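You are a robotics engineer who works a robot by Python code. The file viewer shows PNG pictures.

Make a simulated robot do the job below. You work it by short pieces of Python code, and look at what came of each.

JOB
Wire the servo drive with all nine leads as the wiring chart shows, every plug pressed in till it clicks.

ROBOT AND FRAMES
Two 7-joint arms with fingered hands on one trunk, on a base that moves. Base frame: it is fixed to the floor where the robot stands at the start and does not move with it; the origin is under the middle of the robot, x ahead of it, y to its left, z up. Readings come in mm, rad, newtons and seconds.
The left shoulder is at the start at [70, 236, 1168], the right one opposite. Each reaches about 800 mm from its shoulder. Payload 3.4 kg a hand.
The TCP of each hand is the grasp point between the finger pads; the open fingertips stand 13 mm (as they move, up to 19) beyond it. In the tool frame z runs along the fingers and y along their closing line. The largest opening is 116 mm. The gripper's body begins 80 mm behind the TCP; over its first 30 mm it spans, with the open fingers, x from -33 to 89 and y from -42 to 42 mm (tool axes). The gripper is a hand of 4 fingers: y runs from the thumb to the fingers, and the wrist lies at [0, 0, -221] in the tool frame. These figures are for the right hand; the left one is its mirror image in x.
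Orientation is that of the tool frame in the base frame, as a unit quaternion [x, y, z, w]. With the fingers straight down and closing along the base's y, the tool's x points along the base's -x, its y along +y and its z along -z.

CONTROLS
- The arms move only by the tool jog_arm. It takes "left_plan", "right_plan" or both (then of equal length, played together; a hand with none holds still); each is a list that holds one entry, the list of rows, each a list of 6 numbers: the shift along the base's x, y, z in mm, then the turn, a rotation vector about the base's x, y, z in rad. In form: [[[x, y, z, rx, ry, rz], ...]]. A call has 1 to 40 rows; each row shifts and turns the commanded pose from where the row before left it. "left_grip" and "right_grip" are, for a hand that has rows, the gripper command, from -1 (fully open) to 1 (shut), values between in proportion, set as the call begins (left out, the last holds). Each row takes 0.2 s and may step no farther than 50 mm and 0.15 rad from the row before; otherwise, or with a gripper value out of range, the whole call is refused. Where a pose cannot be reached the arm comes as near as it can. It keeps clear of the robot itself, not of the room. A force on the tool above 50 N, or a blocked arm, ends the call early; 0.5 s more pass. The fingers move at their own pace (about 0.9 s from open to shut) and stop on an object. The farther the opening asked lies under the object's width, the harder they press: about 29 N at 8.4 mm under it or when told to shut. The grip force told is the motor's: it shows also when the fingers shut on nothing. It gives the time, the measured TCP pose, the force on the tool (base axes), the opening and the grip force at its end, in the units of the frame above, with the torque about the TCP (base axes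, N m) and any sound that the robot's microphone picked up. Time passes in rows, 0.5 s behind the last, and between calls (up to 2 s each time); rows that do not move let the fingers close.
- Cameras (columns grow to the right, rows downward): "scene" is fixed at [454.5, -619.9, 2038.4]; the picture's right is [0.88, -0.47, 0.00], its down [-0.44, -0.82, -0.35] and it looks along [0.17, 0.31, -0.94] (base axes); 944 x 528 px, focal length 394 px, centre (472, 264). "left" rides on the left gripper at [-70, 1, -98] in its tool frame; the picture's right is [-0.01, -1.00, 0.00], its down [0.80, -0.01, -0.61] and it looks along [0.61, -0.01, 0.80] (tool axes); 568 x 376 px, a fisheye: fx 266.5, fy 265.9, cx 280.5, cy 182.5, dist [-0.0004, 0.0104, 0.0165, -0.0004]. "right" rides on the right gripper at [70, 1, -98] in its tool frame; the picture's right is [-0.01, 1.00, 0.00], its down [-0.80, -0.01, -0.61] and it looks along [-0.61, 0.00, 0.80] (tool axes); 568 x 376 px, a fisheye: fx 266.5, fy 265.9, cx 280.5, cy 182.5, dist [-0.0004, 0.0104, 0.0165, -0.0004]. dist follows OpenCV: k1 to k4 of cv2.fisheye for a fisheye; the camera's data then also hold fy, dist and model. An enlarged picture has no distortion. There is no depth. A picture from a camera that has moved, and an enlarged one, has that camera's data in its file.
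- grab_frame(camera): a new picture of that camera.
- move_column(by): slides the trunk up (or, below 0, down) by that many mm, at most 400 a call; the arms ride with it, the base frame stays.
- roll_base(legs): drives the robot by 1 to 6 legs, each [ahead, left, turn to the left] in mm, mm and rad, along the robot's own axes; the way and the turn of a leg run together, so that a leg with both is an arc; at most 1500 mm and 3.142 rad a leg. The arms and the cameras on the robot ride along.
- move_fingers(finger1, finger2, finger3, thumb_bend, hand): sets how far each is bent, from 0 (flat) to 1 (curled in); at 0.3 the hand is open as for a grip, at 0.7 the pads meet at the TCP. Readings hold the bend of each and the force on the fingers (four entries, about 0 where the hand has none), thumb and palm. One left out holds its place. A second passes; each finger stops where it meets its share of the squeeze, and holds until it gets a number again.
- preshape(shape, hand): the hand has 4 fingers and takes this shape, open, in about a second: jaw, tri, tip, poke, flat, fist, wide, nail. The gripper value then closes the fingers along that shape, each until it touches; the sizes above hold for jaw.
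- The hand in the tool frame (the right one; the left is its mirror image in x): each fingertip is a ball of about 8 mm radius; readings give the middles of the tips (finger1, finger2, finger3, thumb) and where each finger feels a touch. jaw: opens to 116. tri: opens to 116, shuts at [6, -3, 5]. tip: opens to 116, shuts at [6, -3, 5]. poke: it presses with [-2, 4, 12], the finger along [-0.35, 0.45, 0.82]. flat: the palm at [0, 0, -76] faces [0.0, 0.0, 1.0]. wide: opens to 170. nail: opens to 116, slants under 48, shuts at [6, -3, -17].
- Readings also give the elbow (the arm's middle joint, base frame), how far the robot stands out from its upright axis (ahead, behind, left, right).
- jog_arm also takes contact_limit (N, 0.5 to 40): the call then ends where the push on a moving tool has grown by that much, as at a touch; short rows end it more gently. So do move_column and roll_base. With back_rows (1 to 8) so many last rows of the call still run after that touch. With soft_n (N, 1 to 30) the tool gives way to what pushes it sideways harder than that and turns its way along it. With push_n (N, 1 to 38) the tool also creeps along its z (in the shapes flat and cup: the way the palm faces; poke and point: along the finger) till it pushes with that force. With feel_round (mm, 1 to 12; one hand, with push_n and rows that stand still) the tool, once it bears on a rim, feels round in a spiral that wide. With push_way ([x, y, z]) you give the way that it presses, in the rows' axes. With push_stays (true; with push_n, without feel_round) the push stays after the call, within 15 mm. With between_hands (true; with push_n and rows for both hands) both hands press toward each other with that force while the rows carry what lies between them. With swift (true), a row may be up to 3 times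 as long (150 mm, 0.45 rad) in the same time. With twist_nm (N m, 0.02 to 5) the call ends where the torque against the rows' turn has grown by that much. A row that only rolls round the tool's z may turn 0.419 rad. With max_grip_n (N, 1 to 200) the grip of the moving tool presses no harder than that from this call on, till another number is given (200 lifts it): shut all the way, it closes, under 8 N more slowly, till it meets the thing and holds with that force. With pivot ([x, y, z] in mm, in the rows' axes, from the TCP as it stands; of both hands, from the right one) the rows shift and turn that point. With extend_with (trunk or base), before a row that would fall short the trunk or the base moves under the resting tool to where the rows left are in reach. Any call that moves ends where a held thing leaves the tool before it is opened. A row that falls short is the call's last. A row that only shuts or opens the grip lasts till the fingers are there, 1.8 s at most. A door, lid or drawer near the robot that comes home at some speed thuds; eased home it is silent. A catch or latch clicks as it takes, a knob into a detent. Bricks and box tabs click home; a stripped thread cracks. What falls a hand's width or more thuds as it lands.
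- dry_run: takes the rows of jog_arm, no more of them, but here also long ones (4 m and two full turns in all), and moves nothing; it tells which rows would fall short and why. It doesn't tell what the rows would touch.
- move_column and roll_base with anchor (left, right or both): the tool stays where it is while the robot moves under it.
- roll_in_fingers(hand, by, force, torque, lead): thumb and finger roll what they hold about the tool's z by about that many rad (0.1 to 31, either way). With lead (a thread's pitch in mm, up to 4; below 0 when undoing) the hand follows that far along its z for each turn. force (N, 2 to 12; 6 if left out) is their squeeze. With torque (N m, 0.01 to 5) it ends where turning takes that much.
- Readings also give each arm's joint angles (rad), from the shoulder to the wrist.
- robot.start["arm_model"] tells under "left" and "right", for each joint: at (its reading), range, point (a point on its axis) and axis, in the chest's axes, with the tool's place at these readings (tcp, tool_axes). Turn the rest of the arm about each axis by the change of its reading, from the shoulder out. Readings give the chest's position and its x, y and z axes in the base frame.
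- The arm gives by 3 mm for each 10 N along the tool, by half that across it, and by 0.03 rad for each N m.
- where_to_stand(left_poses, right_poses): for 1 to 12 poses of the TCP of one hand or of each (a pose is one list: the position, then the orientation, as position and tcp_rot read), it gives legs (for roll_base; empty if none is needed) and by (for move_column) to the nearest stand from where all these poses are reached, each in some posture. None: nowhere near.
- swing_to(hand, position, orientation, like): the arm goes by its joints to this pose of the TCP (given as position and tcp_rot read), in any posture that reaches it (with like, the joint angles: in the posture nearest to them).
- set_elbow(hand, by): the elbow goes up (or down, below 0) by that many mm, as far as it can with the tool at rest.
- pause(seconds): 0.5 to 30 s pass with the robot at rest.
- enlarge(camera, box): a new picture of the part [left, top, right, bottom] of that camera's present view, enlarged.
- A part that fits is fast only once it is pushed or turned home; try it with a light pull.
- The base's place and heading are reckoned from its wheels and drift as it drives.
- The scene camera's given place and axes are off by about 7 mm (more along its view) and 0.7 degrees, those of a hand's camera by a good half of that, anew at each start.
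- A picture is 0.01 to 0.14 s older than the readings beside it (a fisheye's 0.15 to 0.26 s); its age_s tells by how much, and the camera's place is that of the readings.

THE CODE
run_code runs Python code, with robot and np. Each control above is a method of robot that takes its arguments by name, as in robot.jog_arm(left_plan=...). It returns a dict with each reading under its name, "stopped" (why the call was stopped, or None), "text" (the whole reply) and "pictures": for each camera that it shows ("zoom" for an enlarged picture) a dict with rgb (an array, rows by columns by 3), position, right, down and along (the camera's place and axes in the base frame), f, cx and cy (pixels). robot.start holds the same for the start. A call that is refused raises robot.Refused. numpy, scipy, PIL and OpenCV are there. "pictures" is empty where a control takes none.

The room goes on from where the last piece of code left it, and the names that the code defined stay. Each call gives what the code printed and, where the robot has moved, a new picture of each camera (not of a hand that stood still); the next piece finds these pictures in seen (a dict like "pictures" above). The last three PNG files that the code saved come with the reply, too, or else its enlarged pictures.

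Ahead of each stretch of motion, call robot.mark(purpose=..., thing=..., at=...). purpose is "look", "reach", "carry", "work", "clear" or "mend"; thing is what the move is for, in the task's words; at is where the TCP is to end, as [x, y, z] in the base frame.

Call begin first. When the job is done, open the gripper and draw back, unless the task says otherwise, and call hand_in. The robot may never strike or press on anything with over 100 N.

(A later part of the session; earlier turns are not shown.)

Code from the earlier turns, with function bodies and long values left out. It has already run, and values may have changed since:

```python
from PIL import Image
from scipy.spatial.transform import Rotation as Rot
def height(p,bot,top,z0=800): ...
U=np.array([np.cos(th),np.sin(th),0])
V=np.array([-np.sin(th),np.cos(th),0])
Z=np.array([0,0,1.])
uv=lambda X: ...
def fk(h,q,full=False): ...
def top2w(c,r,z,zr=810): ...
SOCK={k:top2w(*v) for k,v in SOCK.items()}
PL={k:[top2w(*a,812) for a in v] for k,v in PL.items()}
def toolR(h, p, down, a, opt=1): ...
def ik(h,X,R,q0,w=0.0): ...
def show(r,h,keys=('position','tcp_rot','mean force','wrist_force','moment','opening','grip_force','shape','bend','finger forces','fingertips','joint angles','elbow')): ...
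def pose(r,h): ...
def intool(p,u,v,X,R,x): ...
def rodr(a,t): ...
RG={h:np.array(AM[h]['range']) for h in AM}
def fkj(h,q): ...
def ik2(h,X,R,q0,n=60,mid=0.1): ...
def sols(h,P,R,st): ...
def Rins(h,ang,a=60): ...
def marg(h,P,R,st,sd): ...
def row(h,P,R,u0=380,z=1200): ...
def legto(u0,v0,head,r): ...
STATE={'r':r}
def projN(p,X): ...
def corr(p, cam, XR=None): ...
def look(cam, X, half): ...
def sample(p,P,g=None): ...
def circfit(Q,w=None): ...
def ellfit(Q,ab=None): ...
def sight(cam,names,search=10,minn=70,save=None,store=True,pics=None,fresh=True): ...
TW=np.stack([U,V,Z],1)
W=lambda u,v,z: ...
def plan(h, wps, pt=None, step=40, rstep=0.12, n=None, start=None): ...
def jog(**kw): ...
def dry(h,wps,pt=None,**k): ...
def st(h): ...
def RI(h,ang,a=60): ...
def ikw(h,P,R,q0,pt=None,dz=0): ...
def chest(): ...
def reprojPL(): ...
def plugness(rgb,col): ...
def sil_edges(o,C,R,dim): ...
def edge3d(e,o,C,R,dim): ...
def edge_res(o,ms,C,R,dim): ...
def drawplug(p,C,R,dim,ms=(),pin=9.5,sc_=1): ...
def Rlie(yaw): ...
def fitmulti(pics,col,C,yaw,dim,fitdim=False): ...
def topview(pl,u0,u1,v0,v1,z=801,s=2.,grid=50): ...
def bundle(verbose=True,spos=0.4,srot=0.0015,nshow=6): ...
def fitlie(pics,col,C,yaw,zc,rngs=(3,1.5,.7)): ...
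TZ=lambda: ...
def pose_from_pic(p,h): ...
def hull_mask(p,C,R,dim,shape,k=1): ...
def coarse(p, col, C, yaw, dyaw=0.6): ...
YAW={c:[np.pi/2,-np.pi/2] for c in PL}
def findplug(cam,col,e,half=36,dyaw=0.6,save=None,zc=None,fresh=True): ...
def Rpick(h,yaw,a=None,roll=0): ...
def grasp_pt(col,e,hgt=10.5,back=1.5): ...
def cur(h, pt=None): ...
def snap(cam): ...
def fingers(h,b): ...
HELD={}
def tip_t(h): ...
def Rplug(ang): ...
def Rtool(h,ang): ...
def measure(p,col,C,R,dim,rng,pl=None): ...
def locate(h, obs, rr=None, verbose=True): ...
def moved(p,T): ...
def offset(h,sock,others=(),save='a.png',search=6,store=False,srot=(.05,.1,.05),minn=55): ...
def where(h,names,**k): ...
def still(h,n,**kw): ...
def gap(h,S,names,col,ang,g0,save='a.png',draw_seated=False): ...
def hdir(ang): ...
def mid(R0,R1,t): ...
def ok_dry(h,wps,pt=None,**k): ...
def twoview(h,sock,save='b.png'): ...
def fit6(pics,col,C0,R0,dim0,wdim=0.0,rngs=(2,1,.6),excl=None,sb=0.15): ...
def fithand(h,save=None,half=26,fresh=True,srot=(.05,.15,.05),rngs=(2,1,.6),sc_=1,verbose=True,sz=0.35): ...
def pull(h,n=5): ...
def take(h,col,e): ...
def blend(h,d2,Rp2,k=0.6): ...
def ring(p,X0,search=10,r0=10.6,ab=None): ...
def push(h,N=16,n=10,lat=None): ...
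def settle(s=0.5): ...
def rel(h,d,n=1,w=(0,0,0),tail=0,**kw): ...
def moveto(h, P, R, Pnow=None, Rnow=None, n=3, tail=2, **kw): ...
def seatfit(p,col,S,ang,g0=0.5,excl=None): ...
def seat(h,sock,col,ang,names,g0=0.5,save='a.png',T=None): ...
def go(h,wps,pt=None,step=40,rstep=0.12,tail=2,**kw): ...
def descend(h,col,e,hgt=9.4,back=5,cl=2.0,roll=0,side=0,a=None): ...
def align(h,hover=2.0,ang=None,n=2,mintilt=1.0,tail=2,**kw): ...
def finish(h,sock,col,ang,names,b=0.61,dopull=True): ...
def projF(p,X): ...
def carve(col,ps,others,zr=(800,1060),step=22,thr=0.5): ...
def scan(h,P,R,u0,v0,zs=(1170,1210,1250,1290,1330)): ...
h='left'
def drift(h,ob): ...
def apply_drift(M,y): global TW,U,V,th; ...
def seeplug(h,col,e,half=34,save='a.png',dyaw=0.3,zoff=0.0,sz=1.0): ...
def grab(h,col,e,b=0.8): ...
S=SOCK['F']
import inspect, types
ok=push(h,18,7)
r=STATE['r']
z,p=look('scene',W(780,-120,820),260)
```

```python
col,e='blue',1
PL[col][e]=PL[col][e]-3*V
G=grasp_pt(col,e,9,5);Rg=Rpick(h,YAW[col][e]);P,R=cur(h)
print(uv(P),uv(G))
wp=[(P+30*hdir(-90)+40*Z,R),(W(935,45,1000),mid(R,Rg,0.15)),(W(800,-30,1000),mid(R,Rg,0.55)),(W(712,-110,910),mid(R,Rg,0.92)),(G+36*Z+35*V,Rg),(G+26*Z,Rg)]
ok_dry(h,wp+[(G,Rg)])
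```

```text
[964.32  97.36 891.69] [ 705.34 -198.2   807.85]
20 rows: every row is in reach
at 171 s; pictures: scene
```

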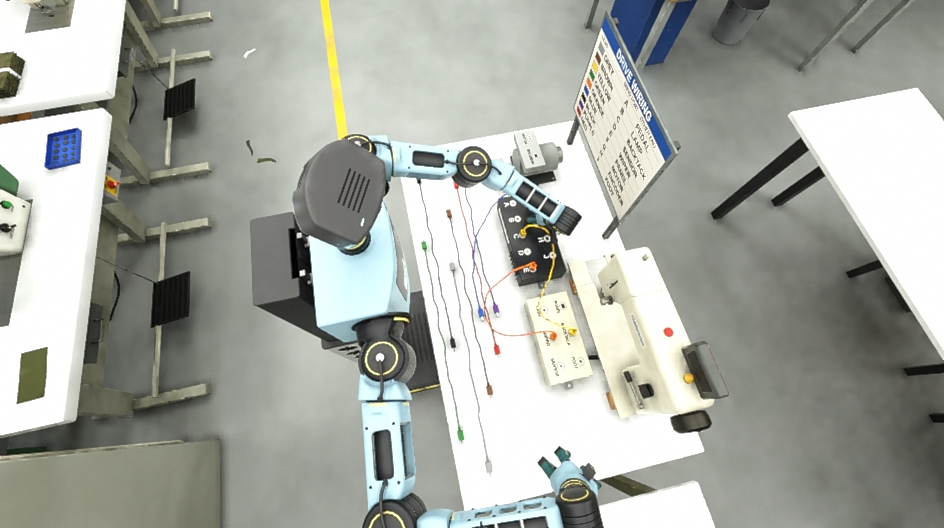

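```python
robot.mark(purpose='reach',thing='blue lead, second plug',at=list(G))
r=go(h,wp);st(h)
q,p=seeplug(h,col,e,half=40)
```

```text
t 176.1 left pinch uv [ 705.46 -197.35  833.25] z [-0.   -0.87 -0.5 ] y [ 1. -0.  0.] F [ 0.06 -0.11 -0.32] q [ 0.79  0.65 -1.68  1.85 -1.66  0.26 -2.37] elbow [ 631.04  262.92 1079.5 ] chest 1249.2
blue R left uv [ 703.37 -202.6   806.85] yaw -89.9 score 0.91 res 0.05 n 78
  fit [ 703.38 -202.71  806.59] yaw -89.9 bias -0.01 res 0.068 n 78 pinch in plug frame [-4.87  2.01 26.64]
at 176 s; pictures: scene, left, a.png
```

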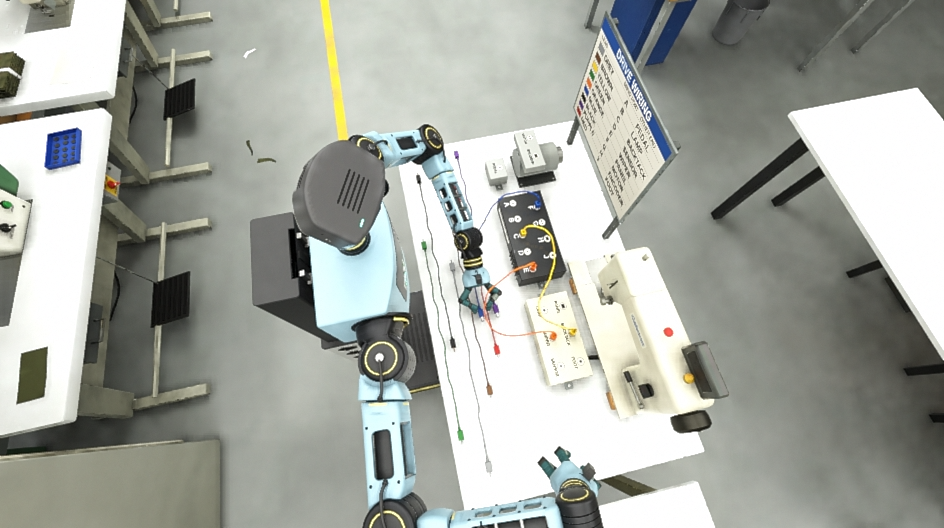

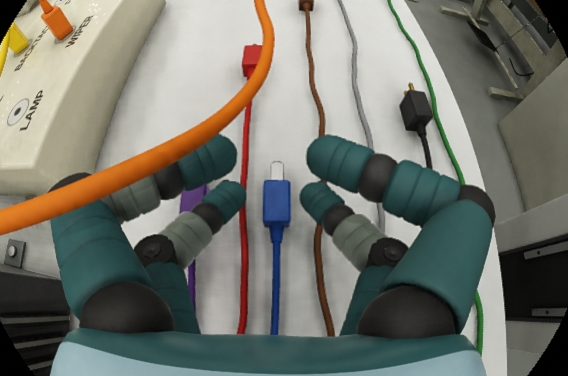

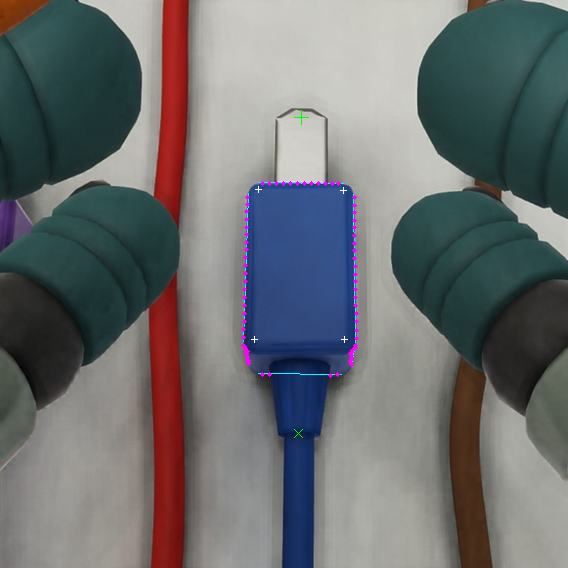

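```python
fingers(h,0.64)
descend(h,col,e,hgt=9.4)
q,p=seeplug(h,col,e,half=34)
```

```text
t 176.9 None ff [0.0, 0.0, 0.1, 0.0, 0.0, 0.1] tips [[19.4, 17.4, 5.0], [19.3, -16.8, 4.4]] touch None grip 0.1 F [-0.07 -0.17 -0.18]
!! stopped in row 7 (left hand): the force on the tool changed by as much as was asked; the commanded pose now lies on the row's line, as far along as the tool got ["stopped in row 7 (left hand): the force on the tool changed by as much as was asked; the commanded pose now lies on the row's line, as far along as the tool got"]
t 179.1 left pinch uv [ 702.21 -198.05  809.95] z [-0.   -0.87 -0.5 ] y [ 1. -0.  0.] F [-0.03 -0.63 -0.1 ] q [ 0.73  0.62 -1.67  1.77 -1.54  0.25 -2.54] elbow [ 620.75  254.69 1072.2 ] chest 1249.2
[0.0, 0.1, 0.0, 0.0, 0.0, 0.1] None
blue R left uv [ 702.78 -200.92  806.85] yaw -90.2 score 0.87 res 0.08 n 77
  fit [ 702.76 -200.78  807.16] yaw -90.1 bias 0.05 res 0.027 n 77 pinch in plug frame [-3.04  0.25  2.57]
at 179 s; pictures: scene, left, a.png
```

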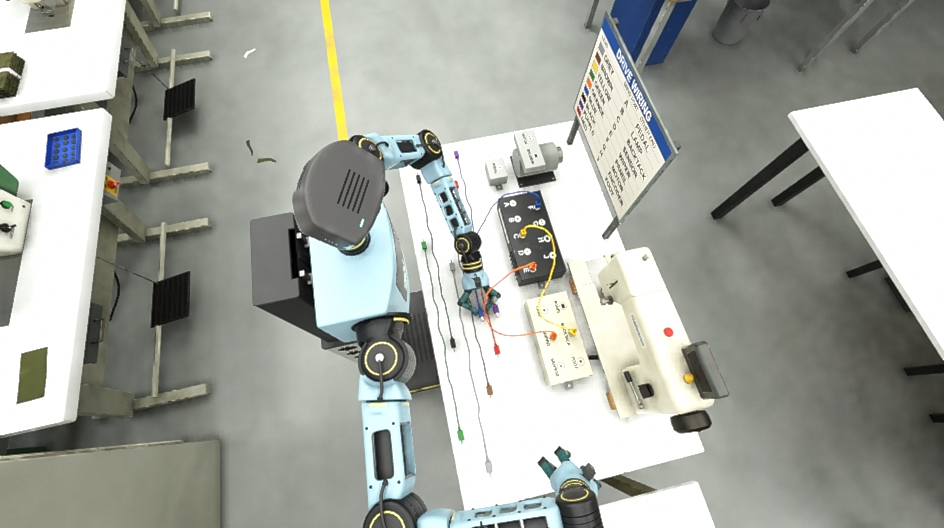

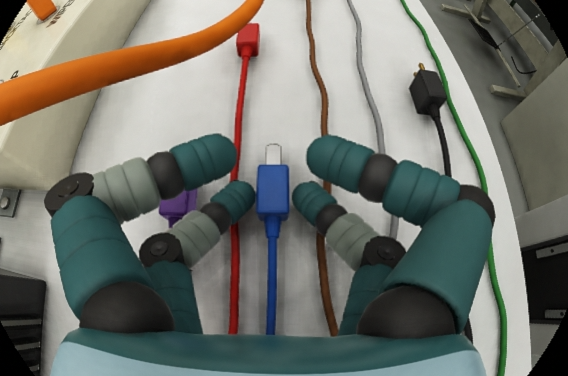

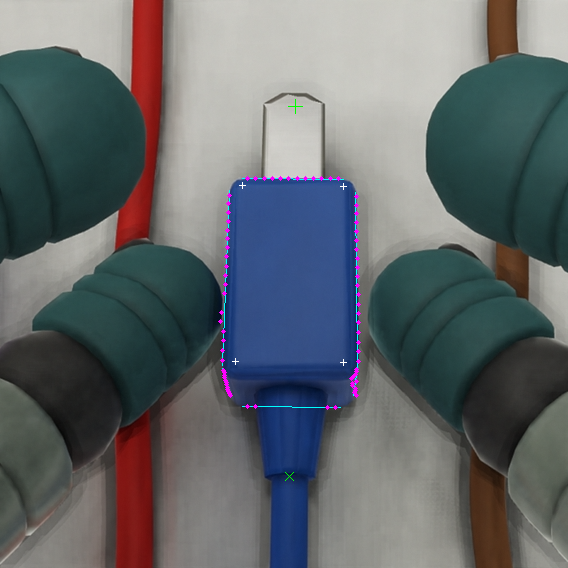

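```python
rel(h,2.5*V-0.3*Z,1)
grab(h,col,e)
S=SOCK['PANEL'];ANG=90;Rt=Rtool(h,ANG);tp=tip_t(h);P,R=cur(h,tp)
print(uv(P),uv(S))
R0=Rtool(h,0);Rm=Rtool(h,-60)
for name,wp in [('via0',[(P+25*Z+20*V,R),(W(695,-175,900),R),(W(715,-170,985),mid(R,Rtool(h,-90),0.5)),(W(800,-180,1000),mid(R,Rtool(h,-30),0.8)),(W(880,-215,985),Rtool(h,30)),(S+60*Z,Rtool(h,80)),(S+30*Z,Rt),(S+7*Z,Rt)]),
                ('direct',[(P+25*Z+20*V,R),(W(695,-175,900),R),(W(715,-170,985),mid(R,Rt,0.2)),(W(830,-200,1000),mid(R,Rt,0.6)),(S+70*Z,mid(R,Rt,0.92)),(S+30*Z,Rt),(S+7*Z,Rt)])]:
    print(name);ok_dry(h,wp,tp,step=35)
w=Rot.from_matrix(Rt@R.T).as_rotvec();print(TW.T@w,np.degrees(np.linalg.norm(w)))
```

```text
t 180.6 None ff [0.0, 9.0, 9.0, 0.0, 0.0, 0.1] tips [[18.9, 12.8, 4.2], [18.9, -13.6, 4.3]] touch [None, [19.3, 7.8, 3.6], [19.3, -8.6, 3.5], None] grip 9.4 F [ 0.15 -0.29  0.33]
blue R left uv [ 702.63 -201.52  806.85] yaw -90.3 score 0.87 res 0.09 n 77
  fit [ 702.6  -201.13  807.79] yaw -90.2 bias -0.03 res 0.066 n 77 pinch in plug frame [-4.29  0.42  1.24]
in hand blue shift [-0.02 -0.04 -0.18] turn deg [-0.19 -0.73 -0.03] bias 0.03 res 0.015 n 45 | pinch in plug [-5.11  0.05  1.46] a 59.3
[ 702.44 -228.17  808.02] [ 950.63 -248.44  858.77]
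via0
39 rows: left hand would fall short: row 27, 28, 29, 33 (row 27: the arm would meet the robot's body; short by 6.0 mm and 0.07 rad; another posture of the arm reaches the last pose; with extend_with the robot looks for a place from which the rows are in reach)
direct
32 rows: left hand would fall short: row 11, 12, 13, 14, 15, 16, 17, 18, 19, 20, 21, 22, 23, 24, 25, 26, 27, 28, 29, 30, 31, 32 (row 11: joint 7 at its end (1 is at the shoulder); short by 7.0 mm and 0.105 rad; another posture of the arm reaches the last pose; with extend_with the robot looks for a place from which the rows are in reach)
[-0.01 -2.23 -2.21] 179.96050433906294
at 181 s; pictures: scene, b.png
```

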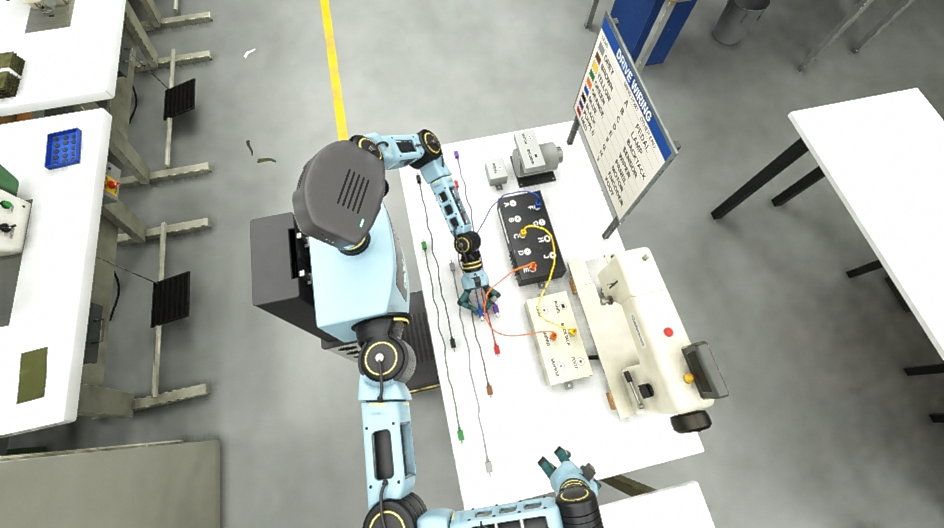

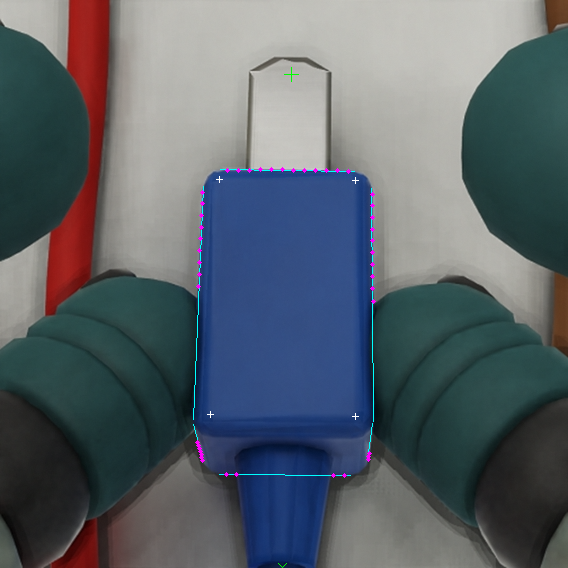

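```python
def midL(R0,R1,t,long=False):
    w=Rot.from_matrix(R1@R0.T).as_rotvec();n=np.linalg.norm(w)
    if long:w=-w/n*(2*np.pi-n)
    return Rot.from_rotvec(w*t).as_matrix()@R0
m=lambda t:midL(R,Rt,t,True)
wp=[(P+22*Z+22*V-3*U,R),(W(692,-170,890),R),(W(705,-165,975),m(0.12)),(W(780,-180,1010),m(0.42)),(W(880,-215,990),m(0.75)),(S+65*Z,m(0.95)),(S+30*Z,Rt),(S+7*Z,Rt)]
ok_dry(h,wp,tp,step=35,rstep=0.135)
```

```text
29 rows: every row is in reach
at 181 s; pictures: scene
```

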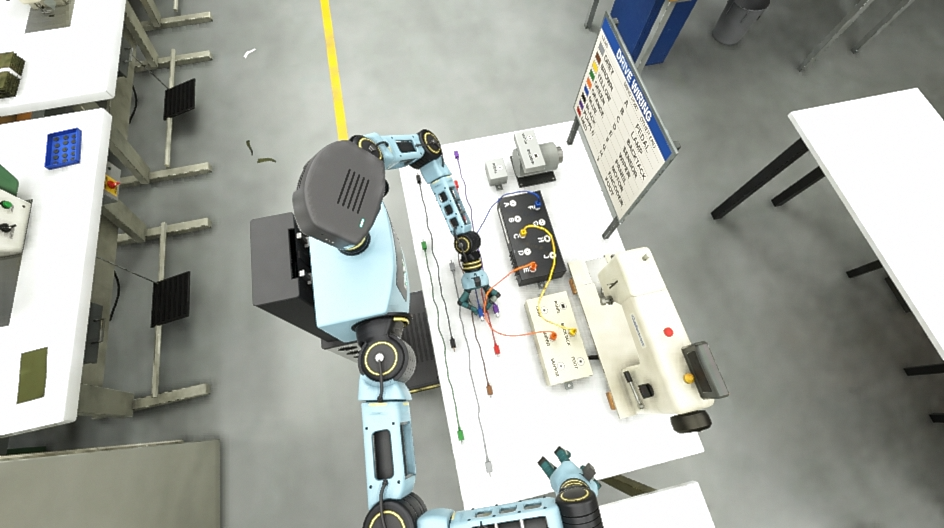

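```python
wp=[(P+20*Z+28*V-3*U,R),(W(690,-160,880),R),(W(703,-155,975),m(0.12)),(W(780,-175,1010),m(0.42)),(W(880,-215,990),m(0.75)),(S+65*Z,m(0.95)),(S+30*Z,Rt),(S+7*Z,Rt)]
if ok_dry(h,wp,tp,step=35,rstep=0.135):
    robot.mark(purpose='carry',thing='blue plug to PANEL',at=list(S+35*Z))
    r=go(h,wp,tp,step=35,rstep=0.135);st(h)
    d=offset(h,'PANEL',['LAMP','FOOT','SENSOR'],minn=45)
```

```text
29 rows: every row is in reach
t 187.6 left pinch uv [ 949.5  -246.92  897.49] z [-0.   -0.51 -0.86] y [-1.    0.01 -0.  ] F [-0.02  0.   -0.58] q [ 1.04 -0.09 -1.08  0.73 -1.87  1.16  0.59] elbow [ 706.78   66.27 1126.1 ] chest 1249.8
left PANEL d(uv) [-0.41 -4.53] r 10.47 11.52 n 76 sd 0.02
left LAMP d(uv) [-2.79 -4.57] r 10.47 11.52 n 65 sd 0.02
locate: pose off by [ 0.28 -0.23 -2.97] [ 0.03 -0.24  0.13] sd [0.13 0.25 0.17] ring r [np.float64(10.584), np.float64(10.579)] res [0.01, 0.06]
in hand blue shift [ 0. -0.  0.] turn deg [ 0. -0. -0.] bias 0.00 res 0.080 n 48 | pinch in plug [-5.11  0.05  1.46] a 59.3
OFFSET tip-PANEL uv [0.34 0.15 4.61] tilt deg [0.   0.22] plug z dir 89.6
at 188 s; pictures: scene, left, a.png
```

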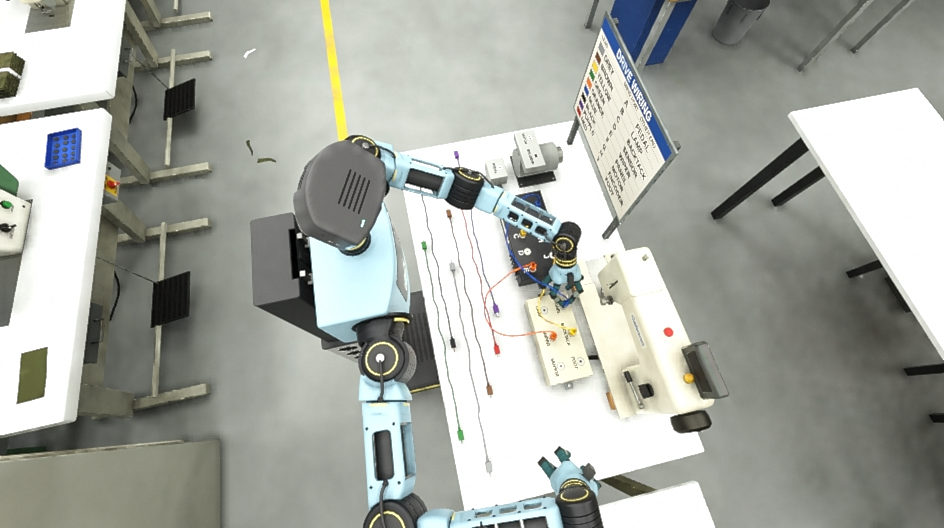

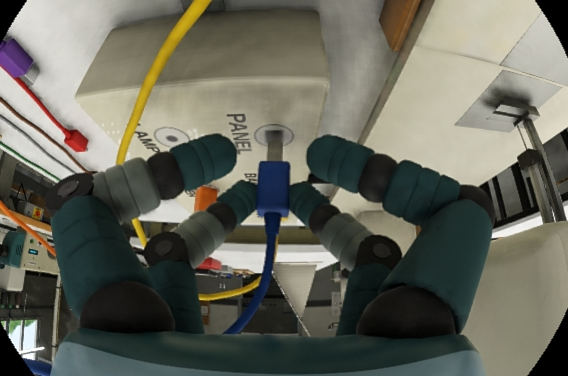

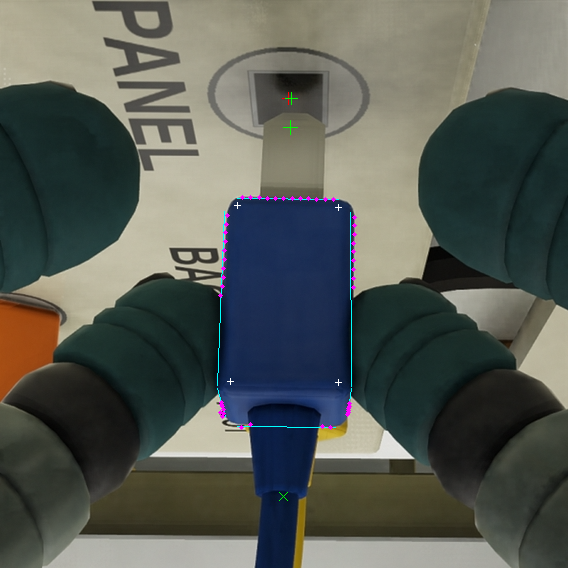

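```python
HELD[h]['C']=HELD[h]['C']+np.array([.05,.03,.04])
d=offset(h,'PANEL',['LAMP'],minn=45)
```

```text
left PANEL d(uv) [-0.41 -4.53] r 10.47 11.52 n 76 sd 0.02
left LAMP d(uv) [-2.79 -4.57] r 10.48 11.52 n 64 sd 0.02
locate: pose off by [ 0.28 -0.24 -2.98] [ 0.03 -0.23  0.12] sd [0.13 0.25 0.17] ring r [np.float64(10.584), np.float64(10.581)] res [0.01, 0.06]
in hand blue shift [ 0.02 -0.06 -0.  ] turn deg [ 0.07 -1.23 -0.96] bias 0.05 res 0.020 n 49 | pinch in plug [-5.13  0.11  1.47] a 58.0
OFFSET tip-PANEL uv [0.94 0.82 4.58] tilt deg [0.97 1.44] plug z dir 89.6
at 188 s; pictures: a.png
```

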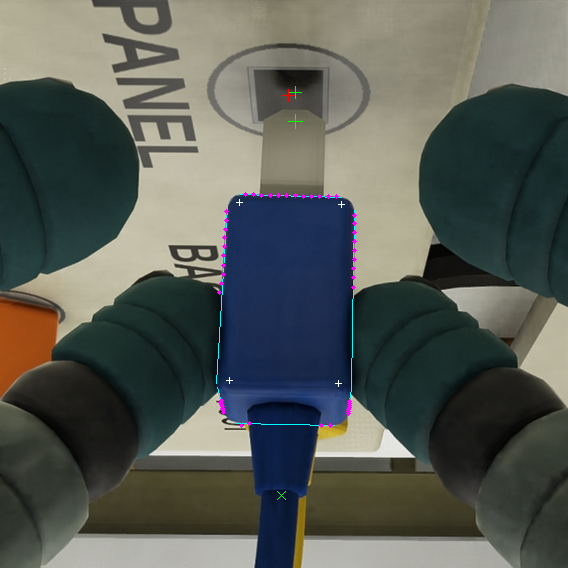

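```python
src=inspect.getsource(fithand).replace("x=np.zeros(7);","x=np.zeros(7);x[6]=0.1;");SRC={'fithand':src};exec(src)
robot.mark(purpose='work',thing='press the blue plug into PANEL',at=list(S+19*Z))
ok=push(h,18,13,-HELD[h]['d']);print(ok)
r=STATE['r'];print(r['left_fingertips'],r.get('left_touch'))
if ok: Pt,T,g=finish(h,'PANEL','blue',90,['LAMP'])
else: Pt,T,g=seat(h,'PANEL','blue',90,['LAMP'],g0=2.0)
```

```text
t 190.6 left pinch uv [ 948.17 -247.52  871.8 ] z [-0.   -0.52 -0.86] y [-1.    0.01 -0.01] F [0.5  0.67 8.39] q [ 1.03 -0.15 -1.07  0.59 -1.85  1.1   0.5 ] elbow [ 703.02   55.07 1123.1 ] chest 1251.4
[0.9, 11.0, 11.5, 0.0, 0.1, 0.0] [[18.9, 12.8, 4.2], [18.9, -13.6, 4.3]] F end [ 0.1   0.03 11.7 ]
False
[[-18.7, 20.4, -16.3], [18.9, 12.8, 4.2], [18.9, -13.6, 4.3], [-19.1, -20.6, -17.3]] [[-22.8, 17.8, -8.2], [18.8, 8.0, 3.5], [19.6, -7.8, 3.6], None]
locate: pose off by [0. 0. 0.] [0. 0. 0.] sd [2.5 2.5 2.5] ring r [] res []
pinch rel socket [-1.91  1.52 11.59]
blue seat gap 4.01 lateral [-0.99  0.  ] tilt [ 1.79 -1.14] dir 90 bias 0.12 res 0.042 n 77
at 191 s; pictures: scene, left, a.png
```

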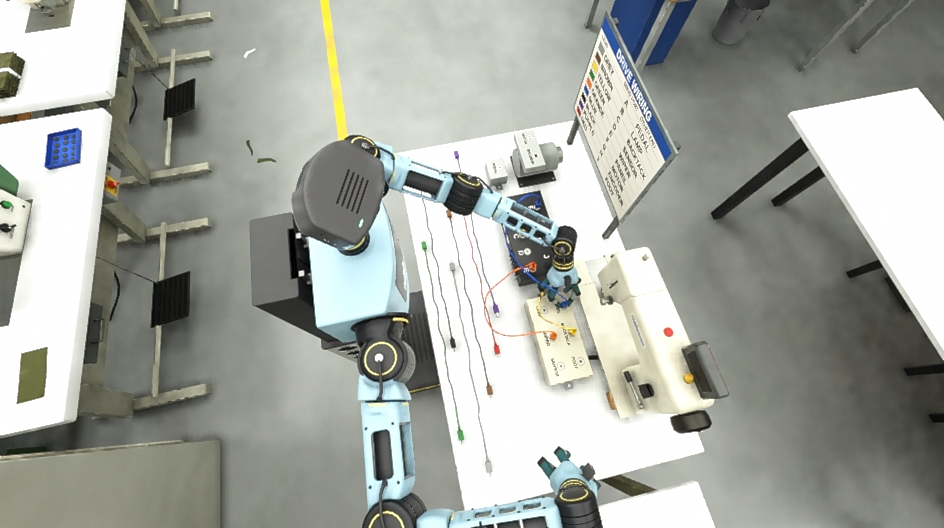

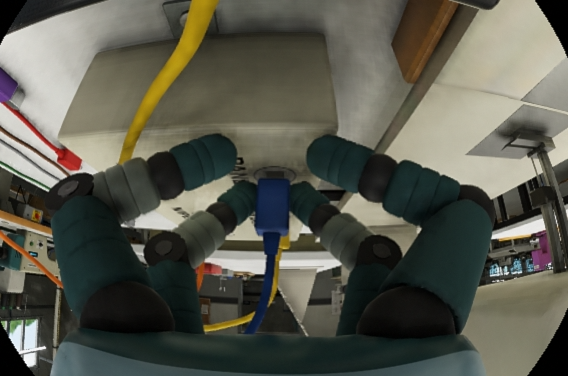

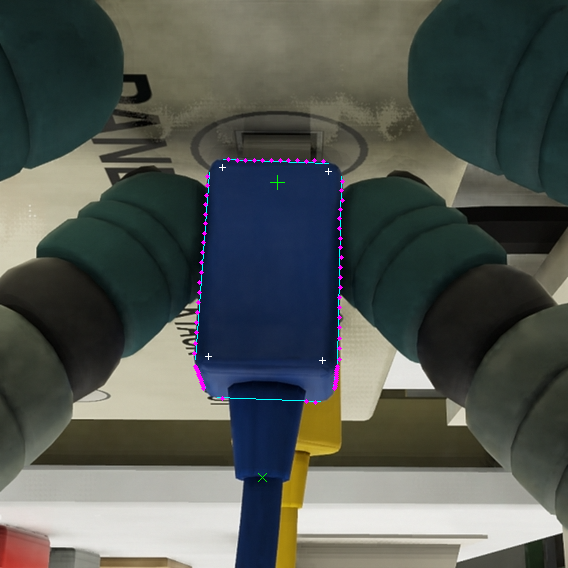

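```python
robot.mark(purpose='mend',thing='press the blue plug home from behind',at=list(S+41*Z))
fingers(h,0.61)
P0,R0=cur(h);Pt=P0+TW@np.array([0.8,-0.2,-2.0]);print(uv(Pt-S))
moveto(h,S+41*Z,TW@Rins(h,90,58),Pt)
Pt,T,g=seat(h,'PANEL','blue',90,['LAMP','PANEL'],g0=4.0)
```

```text
t 192.0 None ff [4.3, 2.4, 0.0, 0.0, 4.6, 0.1] tips [[19.0, 17.7, 4.5], [18.9, -18.6, 1.9]] touch [[-22.5, 18.3, -7.4], [13.1, 18.0, 14.4], None, [-23.1, -18.0, -8.8]] grip 6.4 F [-0.7  -0.06 11.26]
[-3.12  1.51  9.68]
!! stopped in row 3 (left hand): the held thing left the tool; the commanded pose is now the measured one ['stopped in row 3 (left hand): the held thing left the tool; the commanded pose is now the measured one']
left LAMP d(uv) [-2.51 -5.53] r 10.50 11.55 n 82 sd 0.03
left PANEL d(uv) [-0.28 -5.25] r 10.44 11.49 n 59 sd 0.02
locate: pose off by [ 0.11  0.64 -2.95] [ 0.05 -0.77 -0.35] sd [0.18 0.26 0.19] ring r [np.float64(10.609), np.float64(10.564)] res [0.02, 0.09]
pinch rel socket [-0.49  1.37 38.71]
blue seat gap 3.82 lateral [-0.08 -0.  ] tilt [ 1.18 -0.09] dir 90 bias 0.12 res 0.024 n 78
at 194 s; pictures: scene, left, a.png
```

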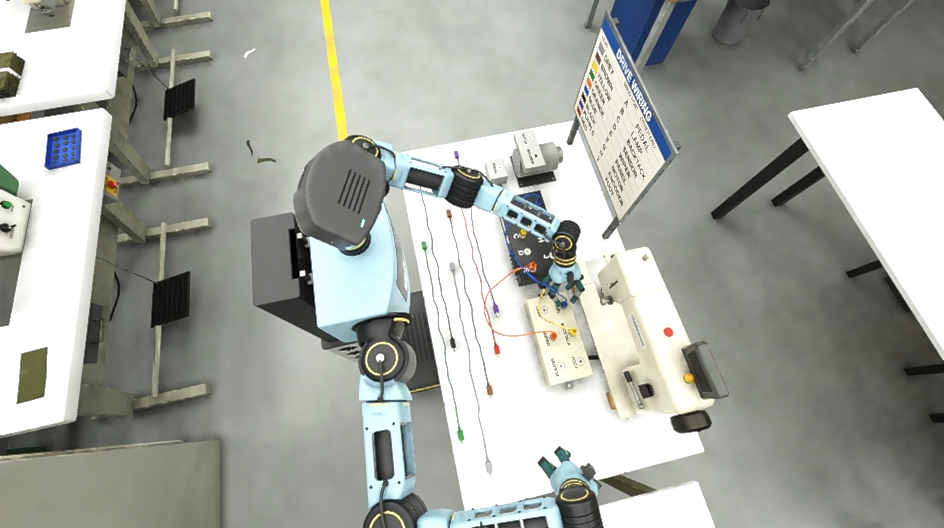

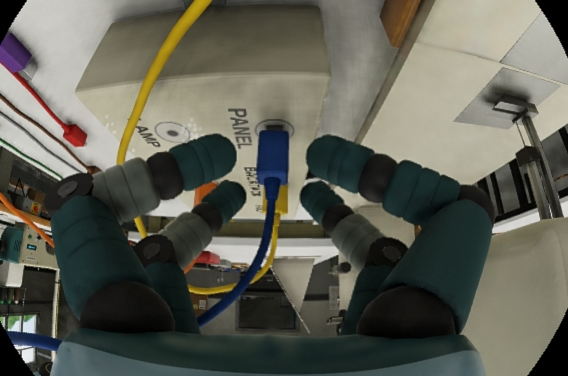

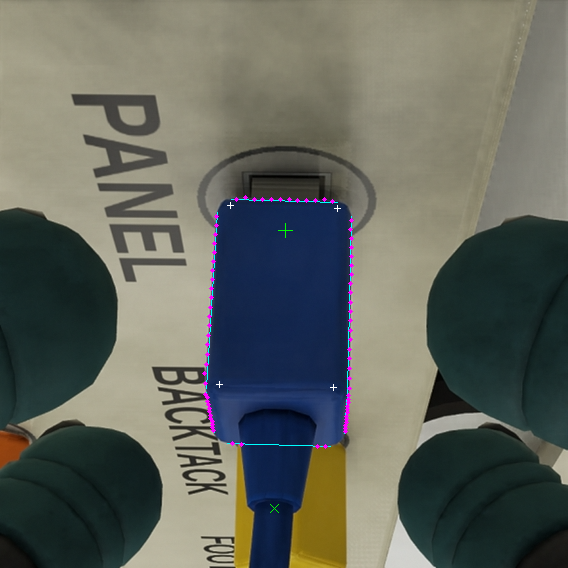

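```python
fingers(h,0.70)
robot.mark(purpose='work',thing='press the blue plug into PANEL',at=list(S+33*Z))
ok=push(h,17,9,TW@np.array([0.0,-1.2,0]));print(ok)
if ok:
    rel(h,9*Z,3)
    Pt,T,g=finish(h,'PANEL','blue',90,['LAMP','PANEL'],dopull=False)
else: Pt,T,g=seat(h,'PANEL','blue',90,['LAMP'],g0=2.0)
```

```text
t 195.5 None ff [0.1, 4.0, 3.3, 0.0, 0.0, 0.0] tips [[18.9, 9.1, 5.3], [19.6, -10.8, 4.8]] touch [None, [17.0, 3.2, 6.7], [17.8, -2.7, 6.1], None] grip 3.6 F [-0.49 -0.15  0.21]
!! None ['heard: snap']
t 198.0 left pinch uv [ 949.32 -247.99  892.51] z [ 0.   -0.54 -0.84] y [-1.  0. -0.] F [ 0.67 -0.8  11.3 ] q [ 1.03 -0.09 -1.07  0.7  -1.84  1.12  0.56] elbow [ 704.03   69.45 1123.2 ] chest 1250.1
[0.0, 8.2, 12.2, 0.1, 0.1, 0.0] [[19.0, 9.4, 5.0], [18.7, -9.8, 4.2]] F end [ 2.24 -1.35 14.9 ]
True
t 200.1 None ff [0.0, 0.1, 0.1, 0.0, 0.0, 0.0] tips [[18.6, 20.9, 4.1], [19.1, -21.1, 3.7]] touch None grip 0.0 F [-0.34 -0.45  0.09]
left LAMP d(uv) [-1.89 -3.77] r 10.31 11.34 n 69 sd 0.03
left PANEL d(uv) [-0.43 -3.86] r 10.33 11.36 n 58 sd 0.02
locate: pose off by [ 0.36  0.8  -1.75] [0.04 0.12 0.13] sd [0.22 0.37 0.25] ring r [np.float64(10.565), np.float64(10.579)] res [0.03, 0.03]
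pinch rel socket [-0.02  0.26 34.47]
blue seat gap 0.21 lateral [ 0.09 -0.01] tilt [-0.55  0.48] dir 90 bias 0.11 res 0.027 n 78
at 200 s; pictures: scene, left, a.png
```

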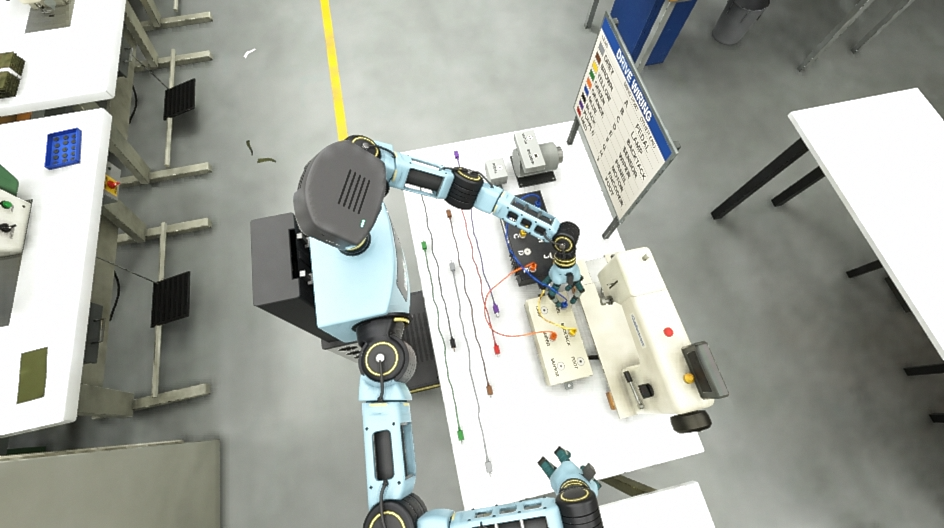

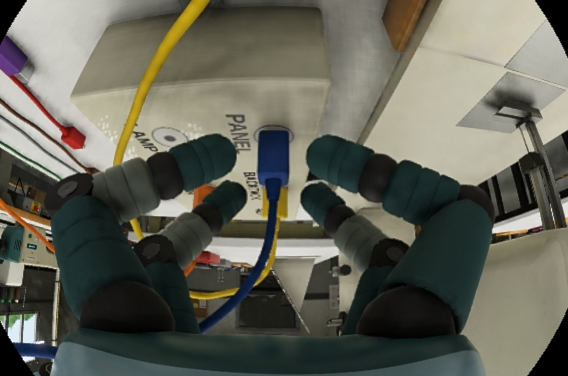

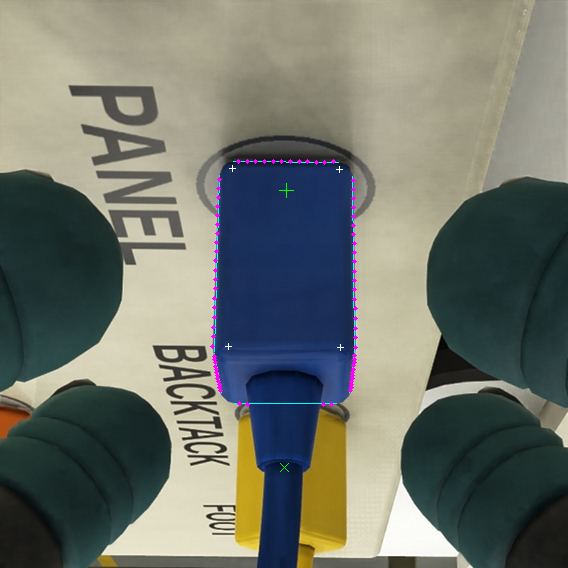

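```python
snap('scene')
z,p=look('scene',W(880,-70,880),260);Image.fromarray(p['rgb']).save('c.png')
p,im=findplug('scene','red',0,half=50,save='b.png')
```

```text
red L scene uv [754.5  327.38 806.85] yaw 93.4 score 0.02 res 0.00 n 0
at 200 s; pictures: c.png, b.png
```

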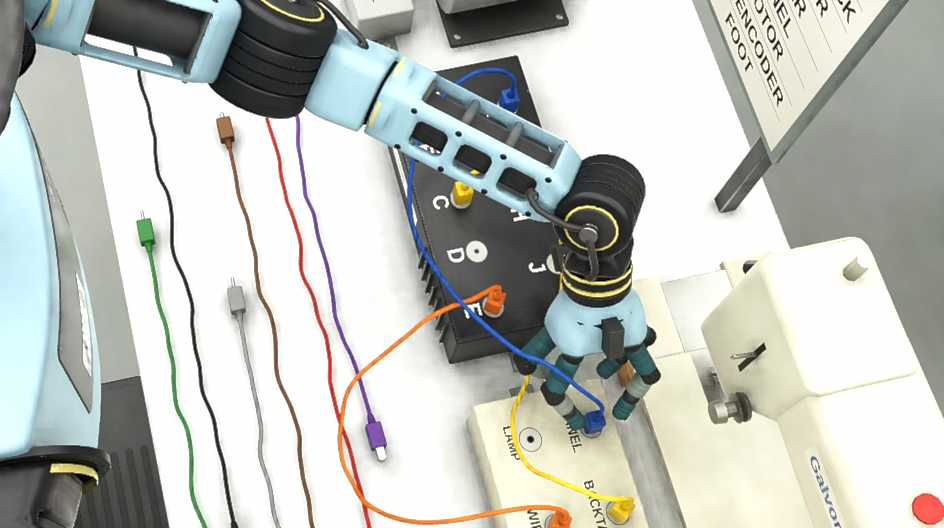

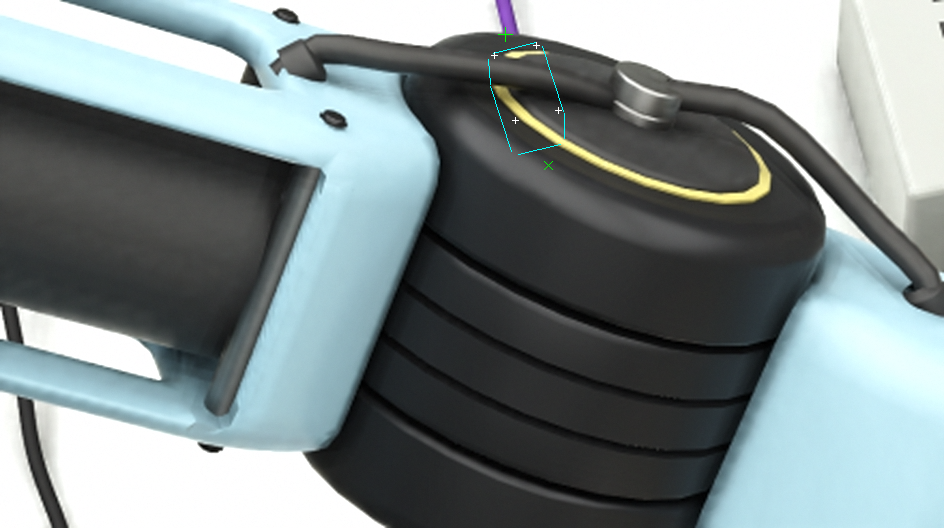

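```python
PL['red'][0]=W(724,278,806.85);YAW['red'][0]=np.radians(90)
src=inspect.getsource(findplug).replace("    PL[col][e]=C;YAW[col][e]=yaw\n","    if s>0.3:PL[col][e]=C;YAW[col][e]=yaw\n");SRC['findplug']=src;exec(src)
col,e='red',1
p,im=findplug('scene',col,e,half=50,save='b.png')
G=grasp_pt(col,e,9,5);Rg=Rpick(h,YAW[col][e]);P,R=cur(h)
for long in (False,True):
    m=lambda t:midL(R,Rg,t,long)
    wp=[(P+32*V+45*Z,R),(W(935,-190,1000),m(0.1)),(W(840,-220,1020),m(0.45)),(W(750,-280,985),m(0.85)),(G+95*Z+8*V,Rg),(G+26*Z,Rg)]
    if ok_dry(h,wp+[(G,Rg)],rstep=0.135):break
print(long)
# the way on to J, tested in advance with a nominal grip
HELD['tmp']=dict(HELD[h]);
Rt=Rtool(h,90);S=SOCK['J'];m2=lambda t:midL(Rg,Rt,t,True)
```

```text
red R scene uv [ 726.41 -324.28  806.85] yaw -91.1 score 0.83 res 0.35 n 77
29 rows: every row is in reach
False
at 200 s; pictures: scene, b.png
```

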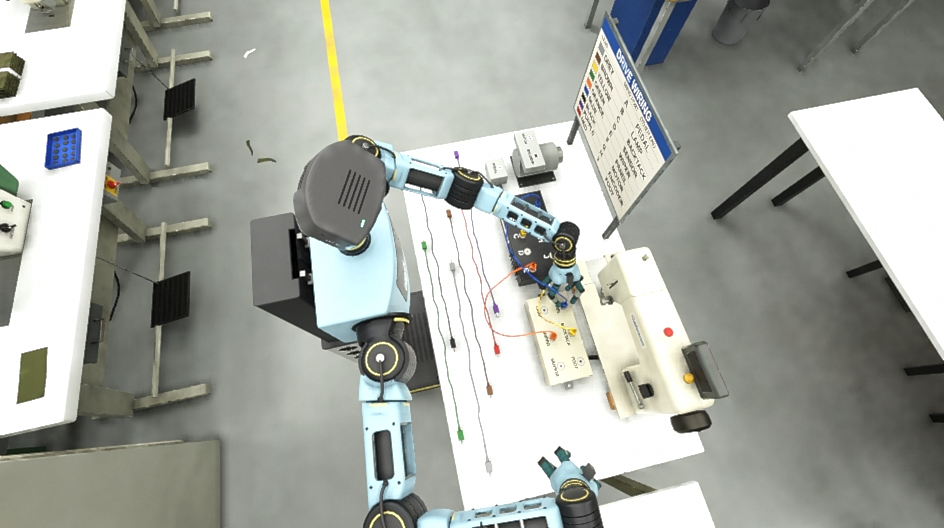

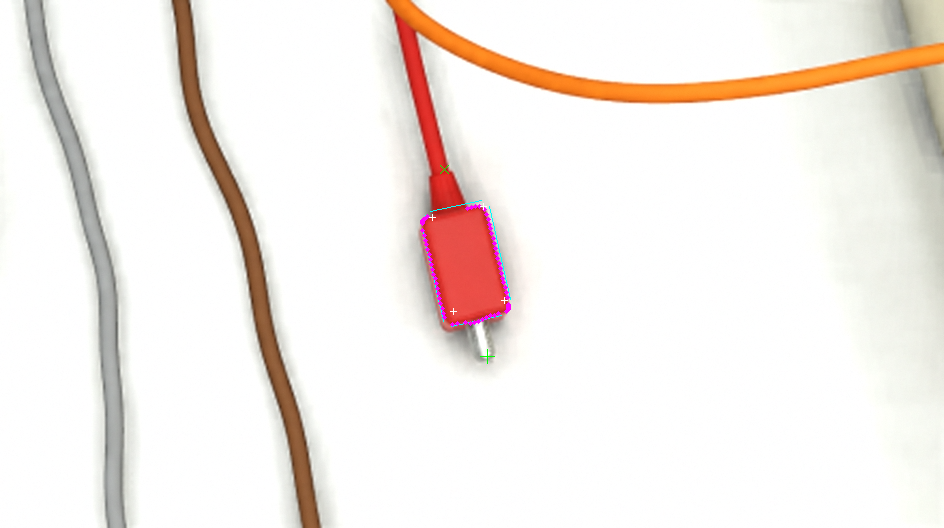

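```python
q0=np.array([0.73,0.62,-1.67,1.77,-1.54,0.25,-2.54])
for X in [G,W(640,-310,840),W(635,-200,850),W(640,-140,900),W(660,-130,990)]:
    q,ok,el=ikw(h,X,Rg,q0);print(uv(X),q.round(2),ok,el.round(0))
print(RG[h].T)
robot.mark(purpose='reach',thing='red lead, right plug',at=list(G))
r=go(h,wp,rstep=0.135);st(h)
q,p=seeplug(h,col,e,half=40)
```

```text
[ 726.51 -319.28  807.85] [ 0.74  0.19 -1.62  1.39 -1.64  0.31 -2.39] True [ 649.  140. 1047.]
[ 640. -310.  840.] [ 0.42  0.3  -1.43  1.77 -2.35  0.52 -1.96] True [ 580.  172. 1006.]
[ 635. -200.  850.] [ 0.47  0.71 -1.47  2.06 -2.15  0.41 -2.08] True [ 571.  275. 1051.]
[ 640. -140.  900.] [ 0.64  0.99 -1.53  2.29 -1.94  0.38 -2.16] True [ 571.  331. 1112.]
[ 660. -130.  990.] [ 0.8   1.09 -1.39  2.47 -1.78  0.53 -2.04] True [ 578.  348. 1150.]
[[-1.15 -0.4  -2.57  0.03 -2.86 -2.01 -3.  ]
 [ 2.97  2.57  2.57  2.51  2.86  2.01  3.  ]]
t 208.0 left pinch uv [ 726.84 -318.28  833.04] z [-0.02 -0.87 -0.5 ] y [ 1.   -0.02  0.  ] F [ 0.34 -0.02 -0.13] q [ 1.14  0.13 -2.05  1.5   0.08 -0.    2.61] elbow [ 709.93  128.64 1124.1 ] chest 1250.7
red R left uv [ 724.44 -324.89  806.85] yaw -90.3 score 0.86 res 0.05 n 77
  fit [ 724.44 -325.04  806.53] yaw -90.3 bias -0.02 res 0.069 n 77 pinch in plug frame [-7.26  3.19 25.07]
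at 208 s; pictures: scene, left, a.png
```

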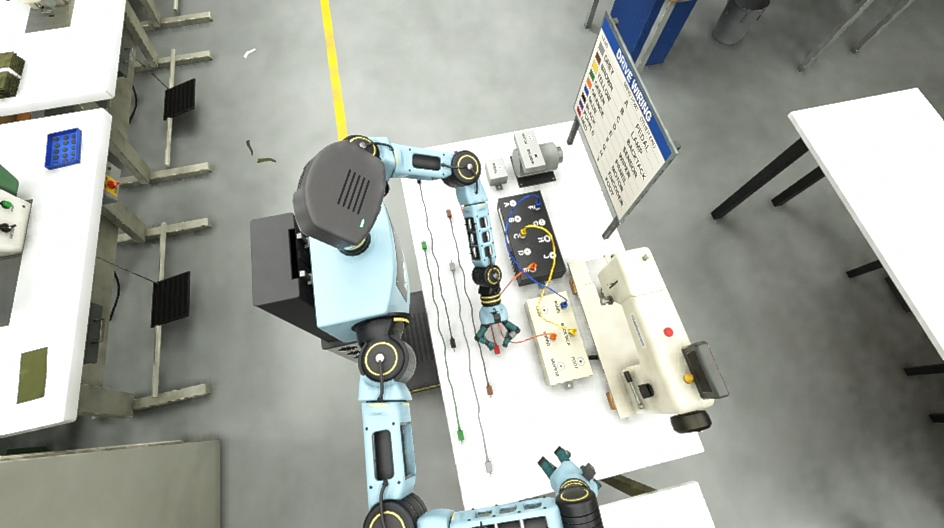

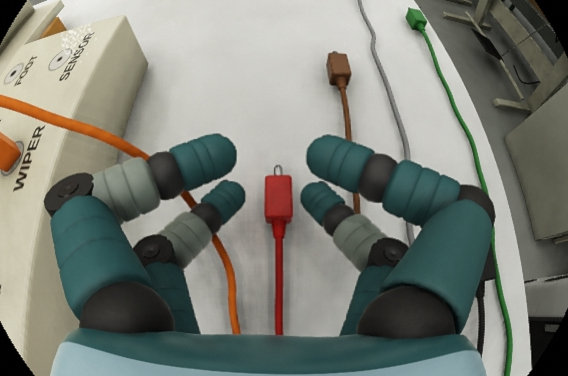

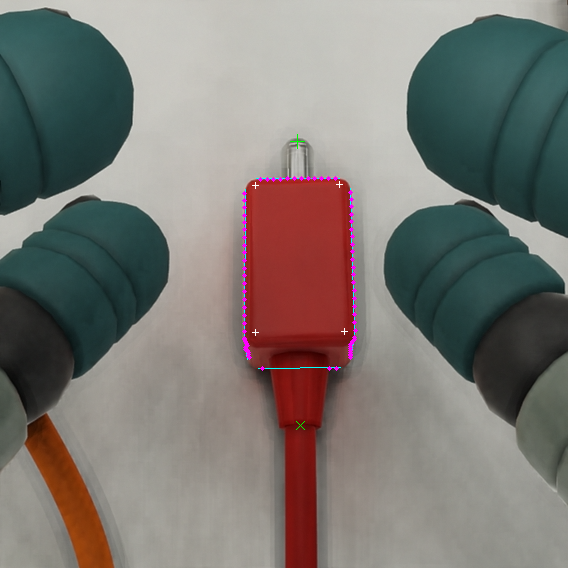

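```python
descend(h,col,e,hgt=9.0,back=5.5)
q,p=seeplug(h,col,e,half=34)
```

```text
t 209.5 left pinch uv [ 722.82 -320.98  809.94] z [-0.02 -0.87 -0.5 ] y [ 1.   -0.03  0.  ] F [ 0.05 -0.19  0.4 ] q [ 1.06  0.11 -2.04  1.42  0.06  0.02  2.57] elbow [ 701.85  120.3  1105.4 ] chest 1250.7
[0.1, 0.1, 0.1, 0.0, 0.1, 0.0] None
red R left uv [ 723.52 -322.54  806.85] yaw -90.1 score 0.87 res 0.02 n 77
  fit [ 723.53 -322.68  806.56] yaw -90.1 bias -0.00 res 0.033 n 77 pinch in plug frame [-3.3  -1.16  2.76]
at 210 s; pictures: scene, left, a.png
```

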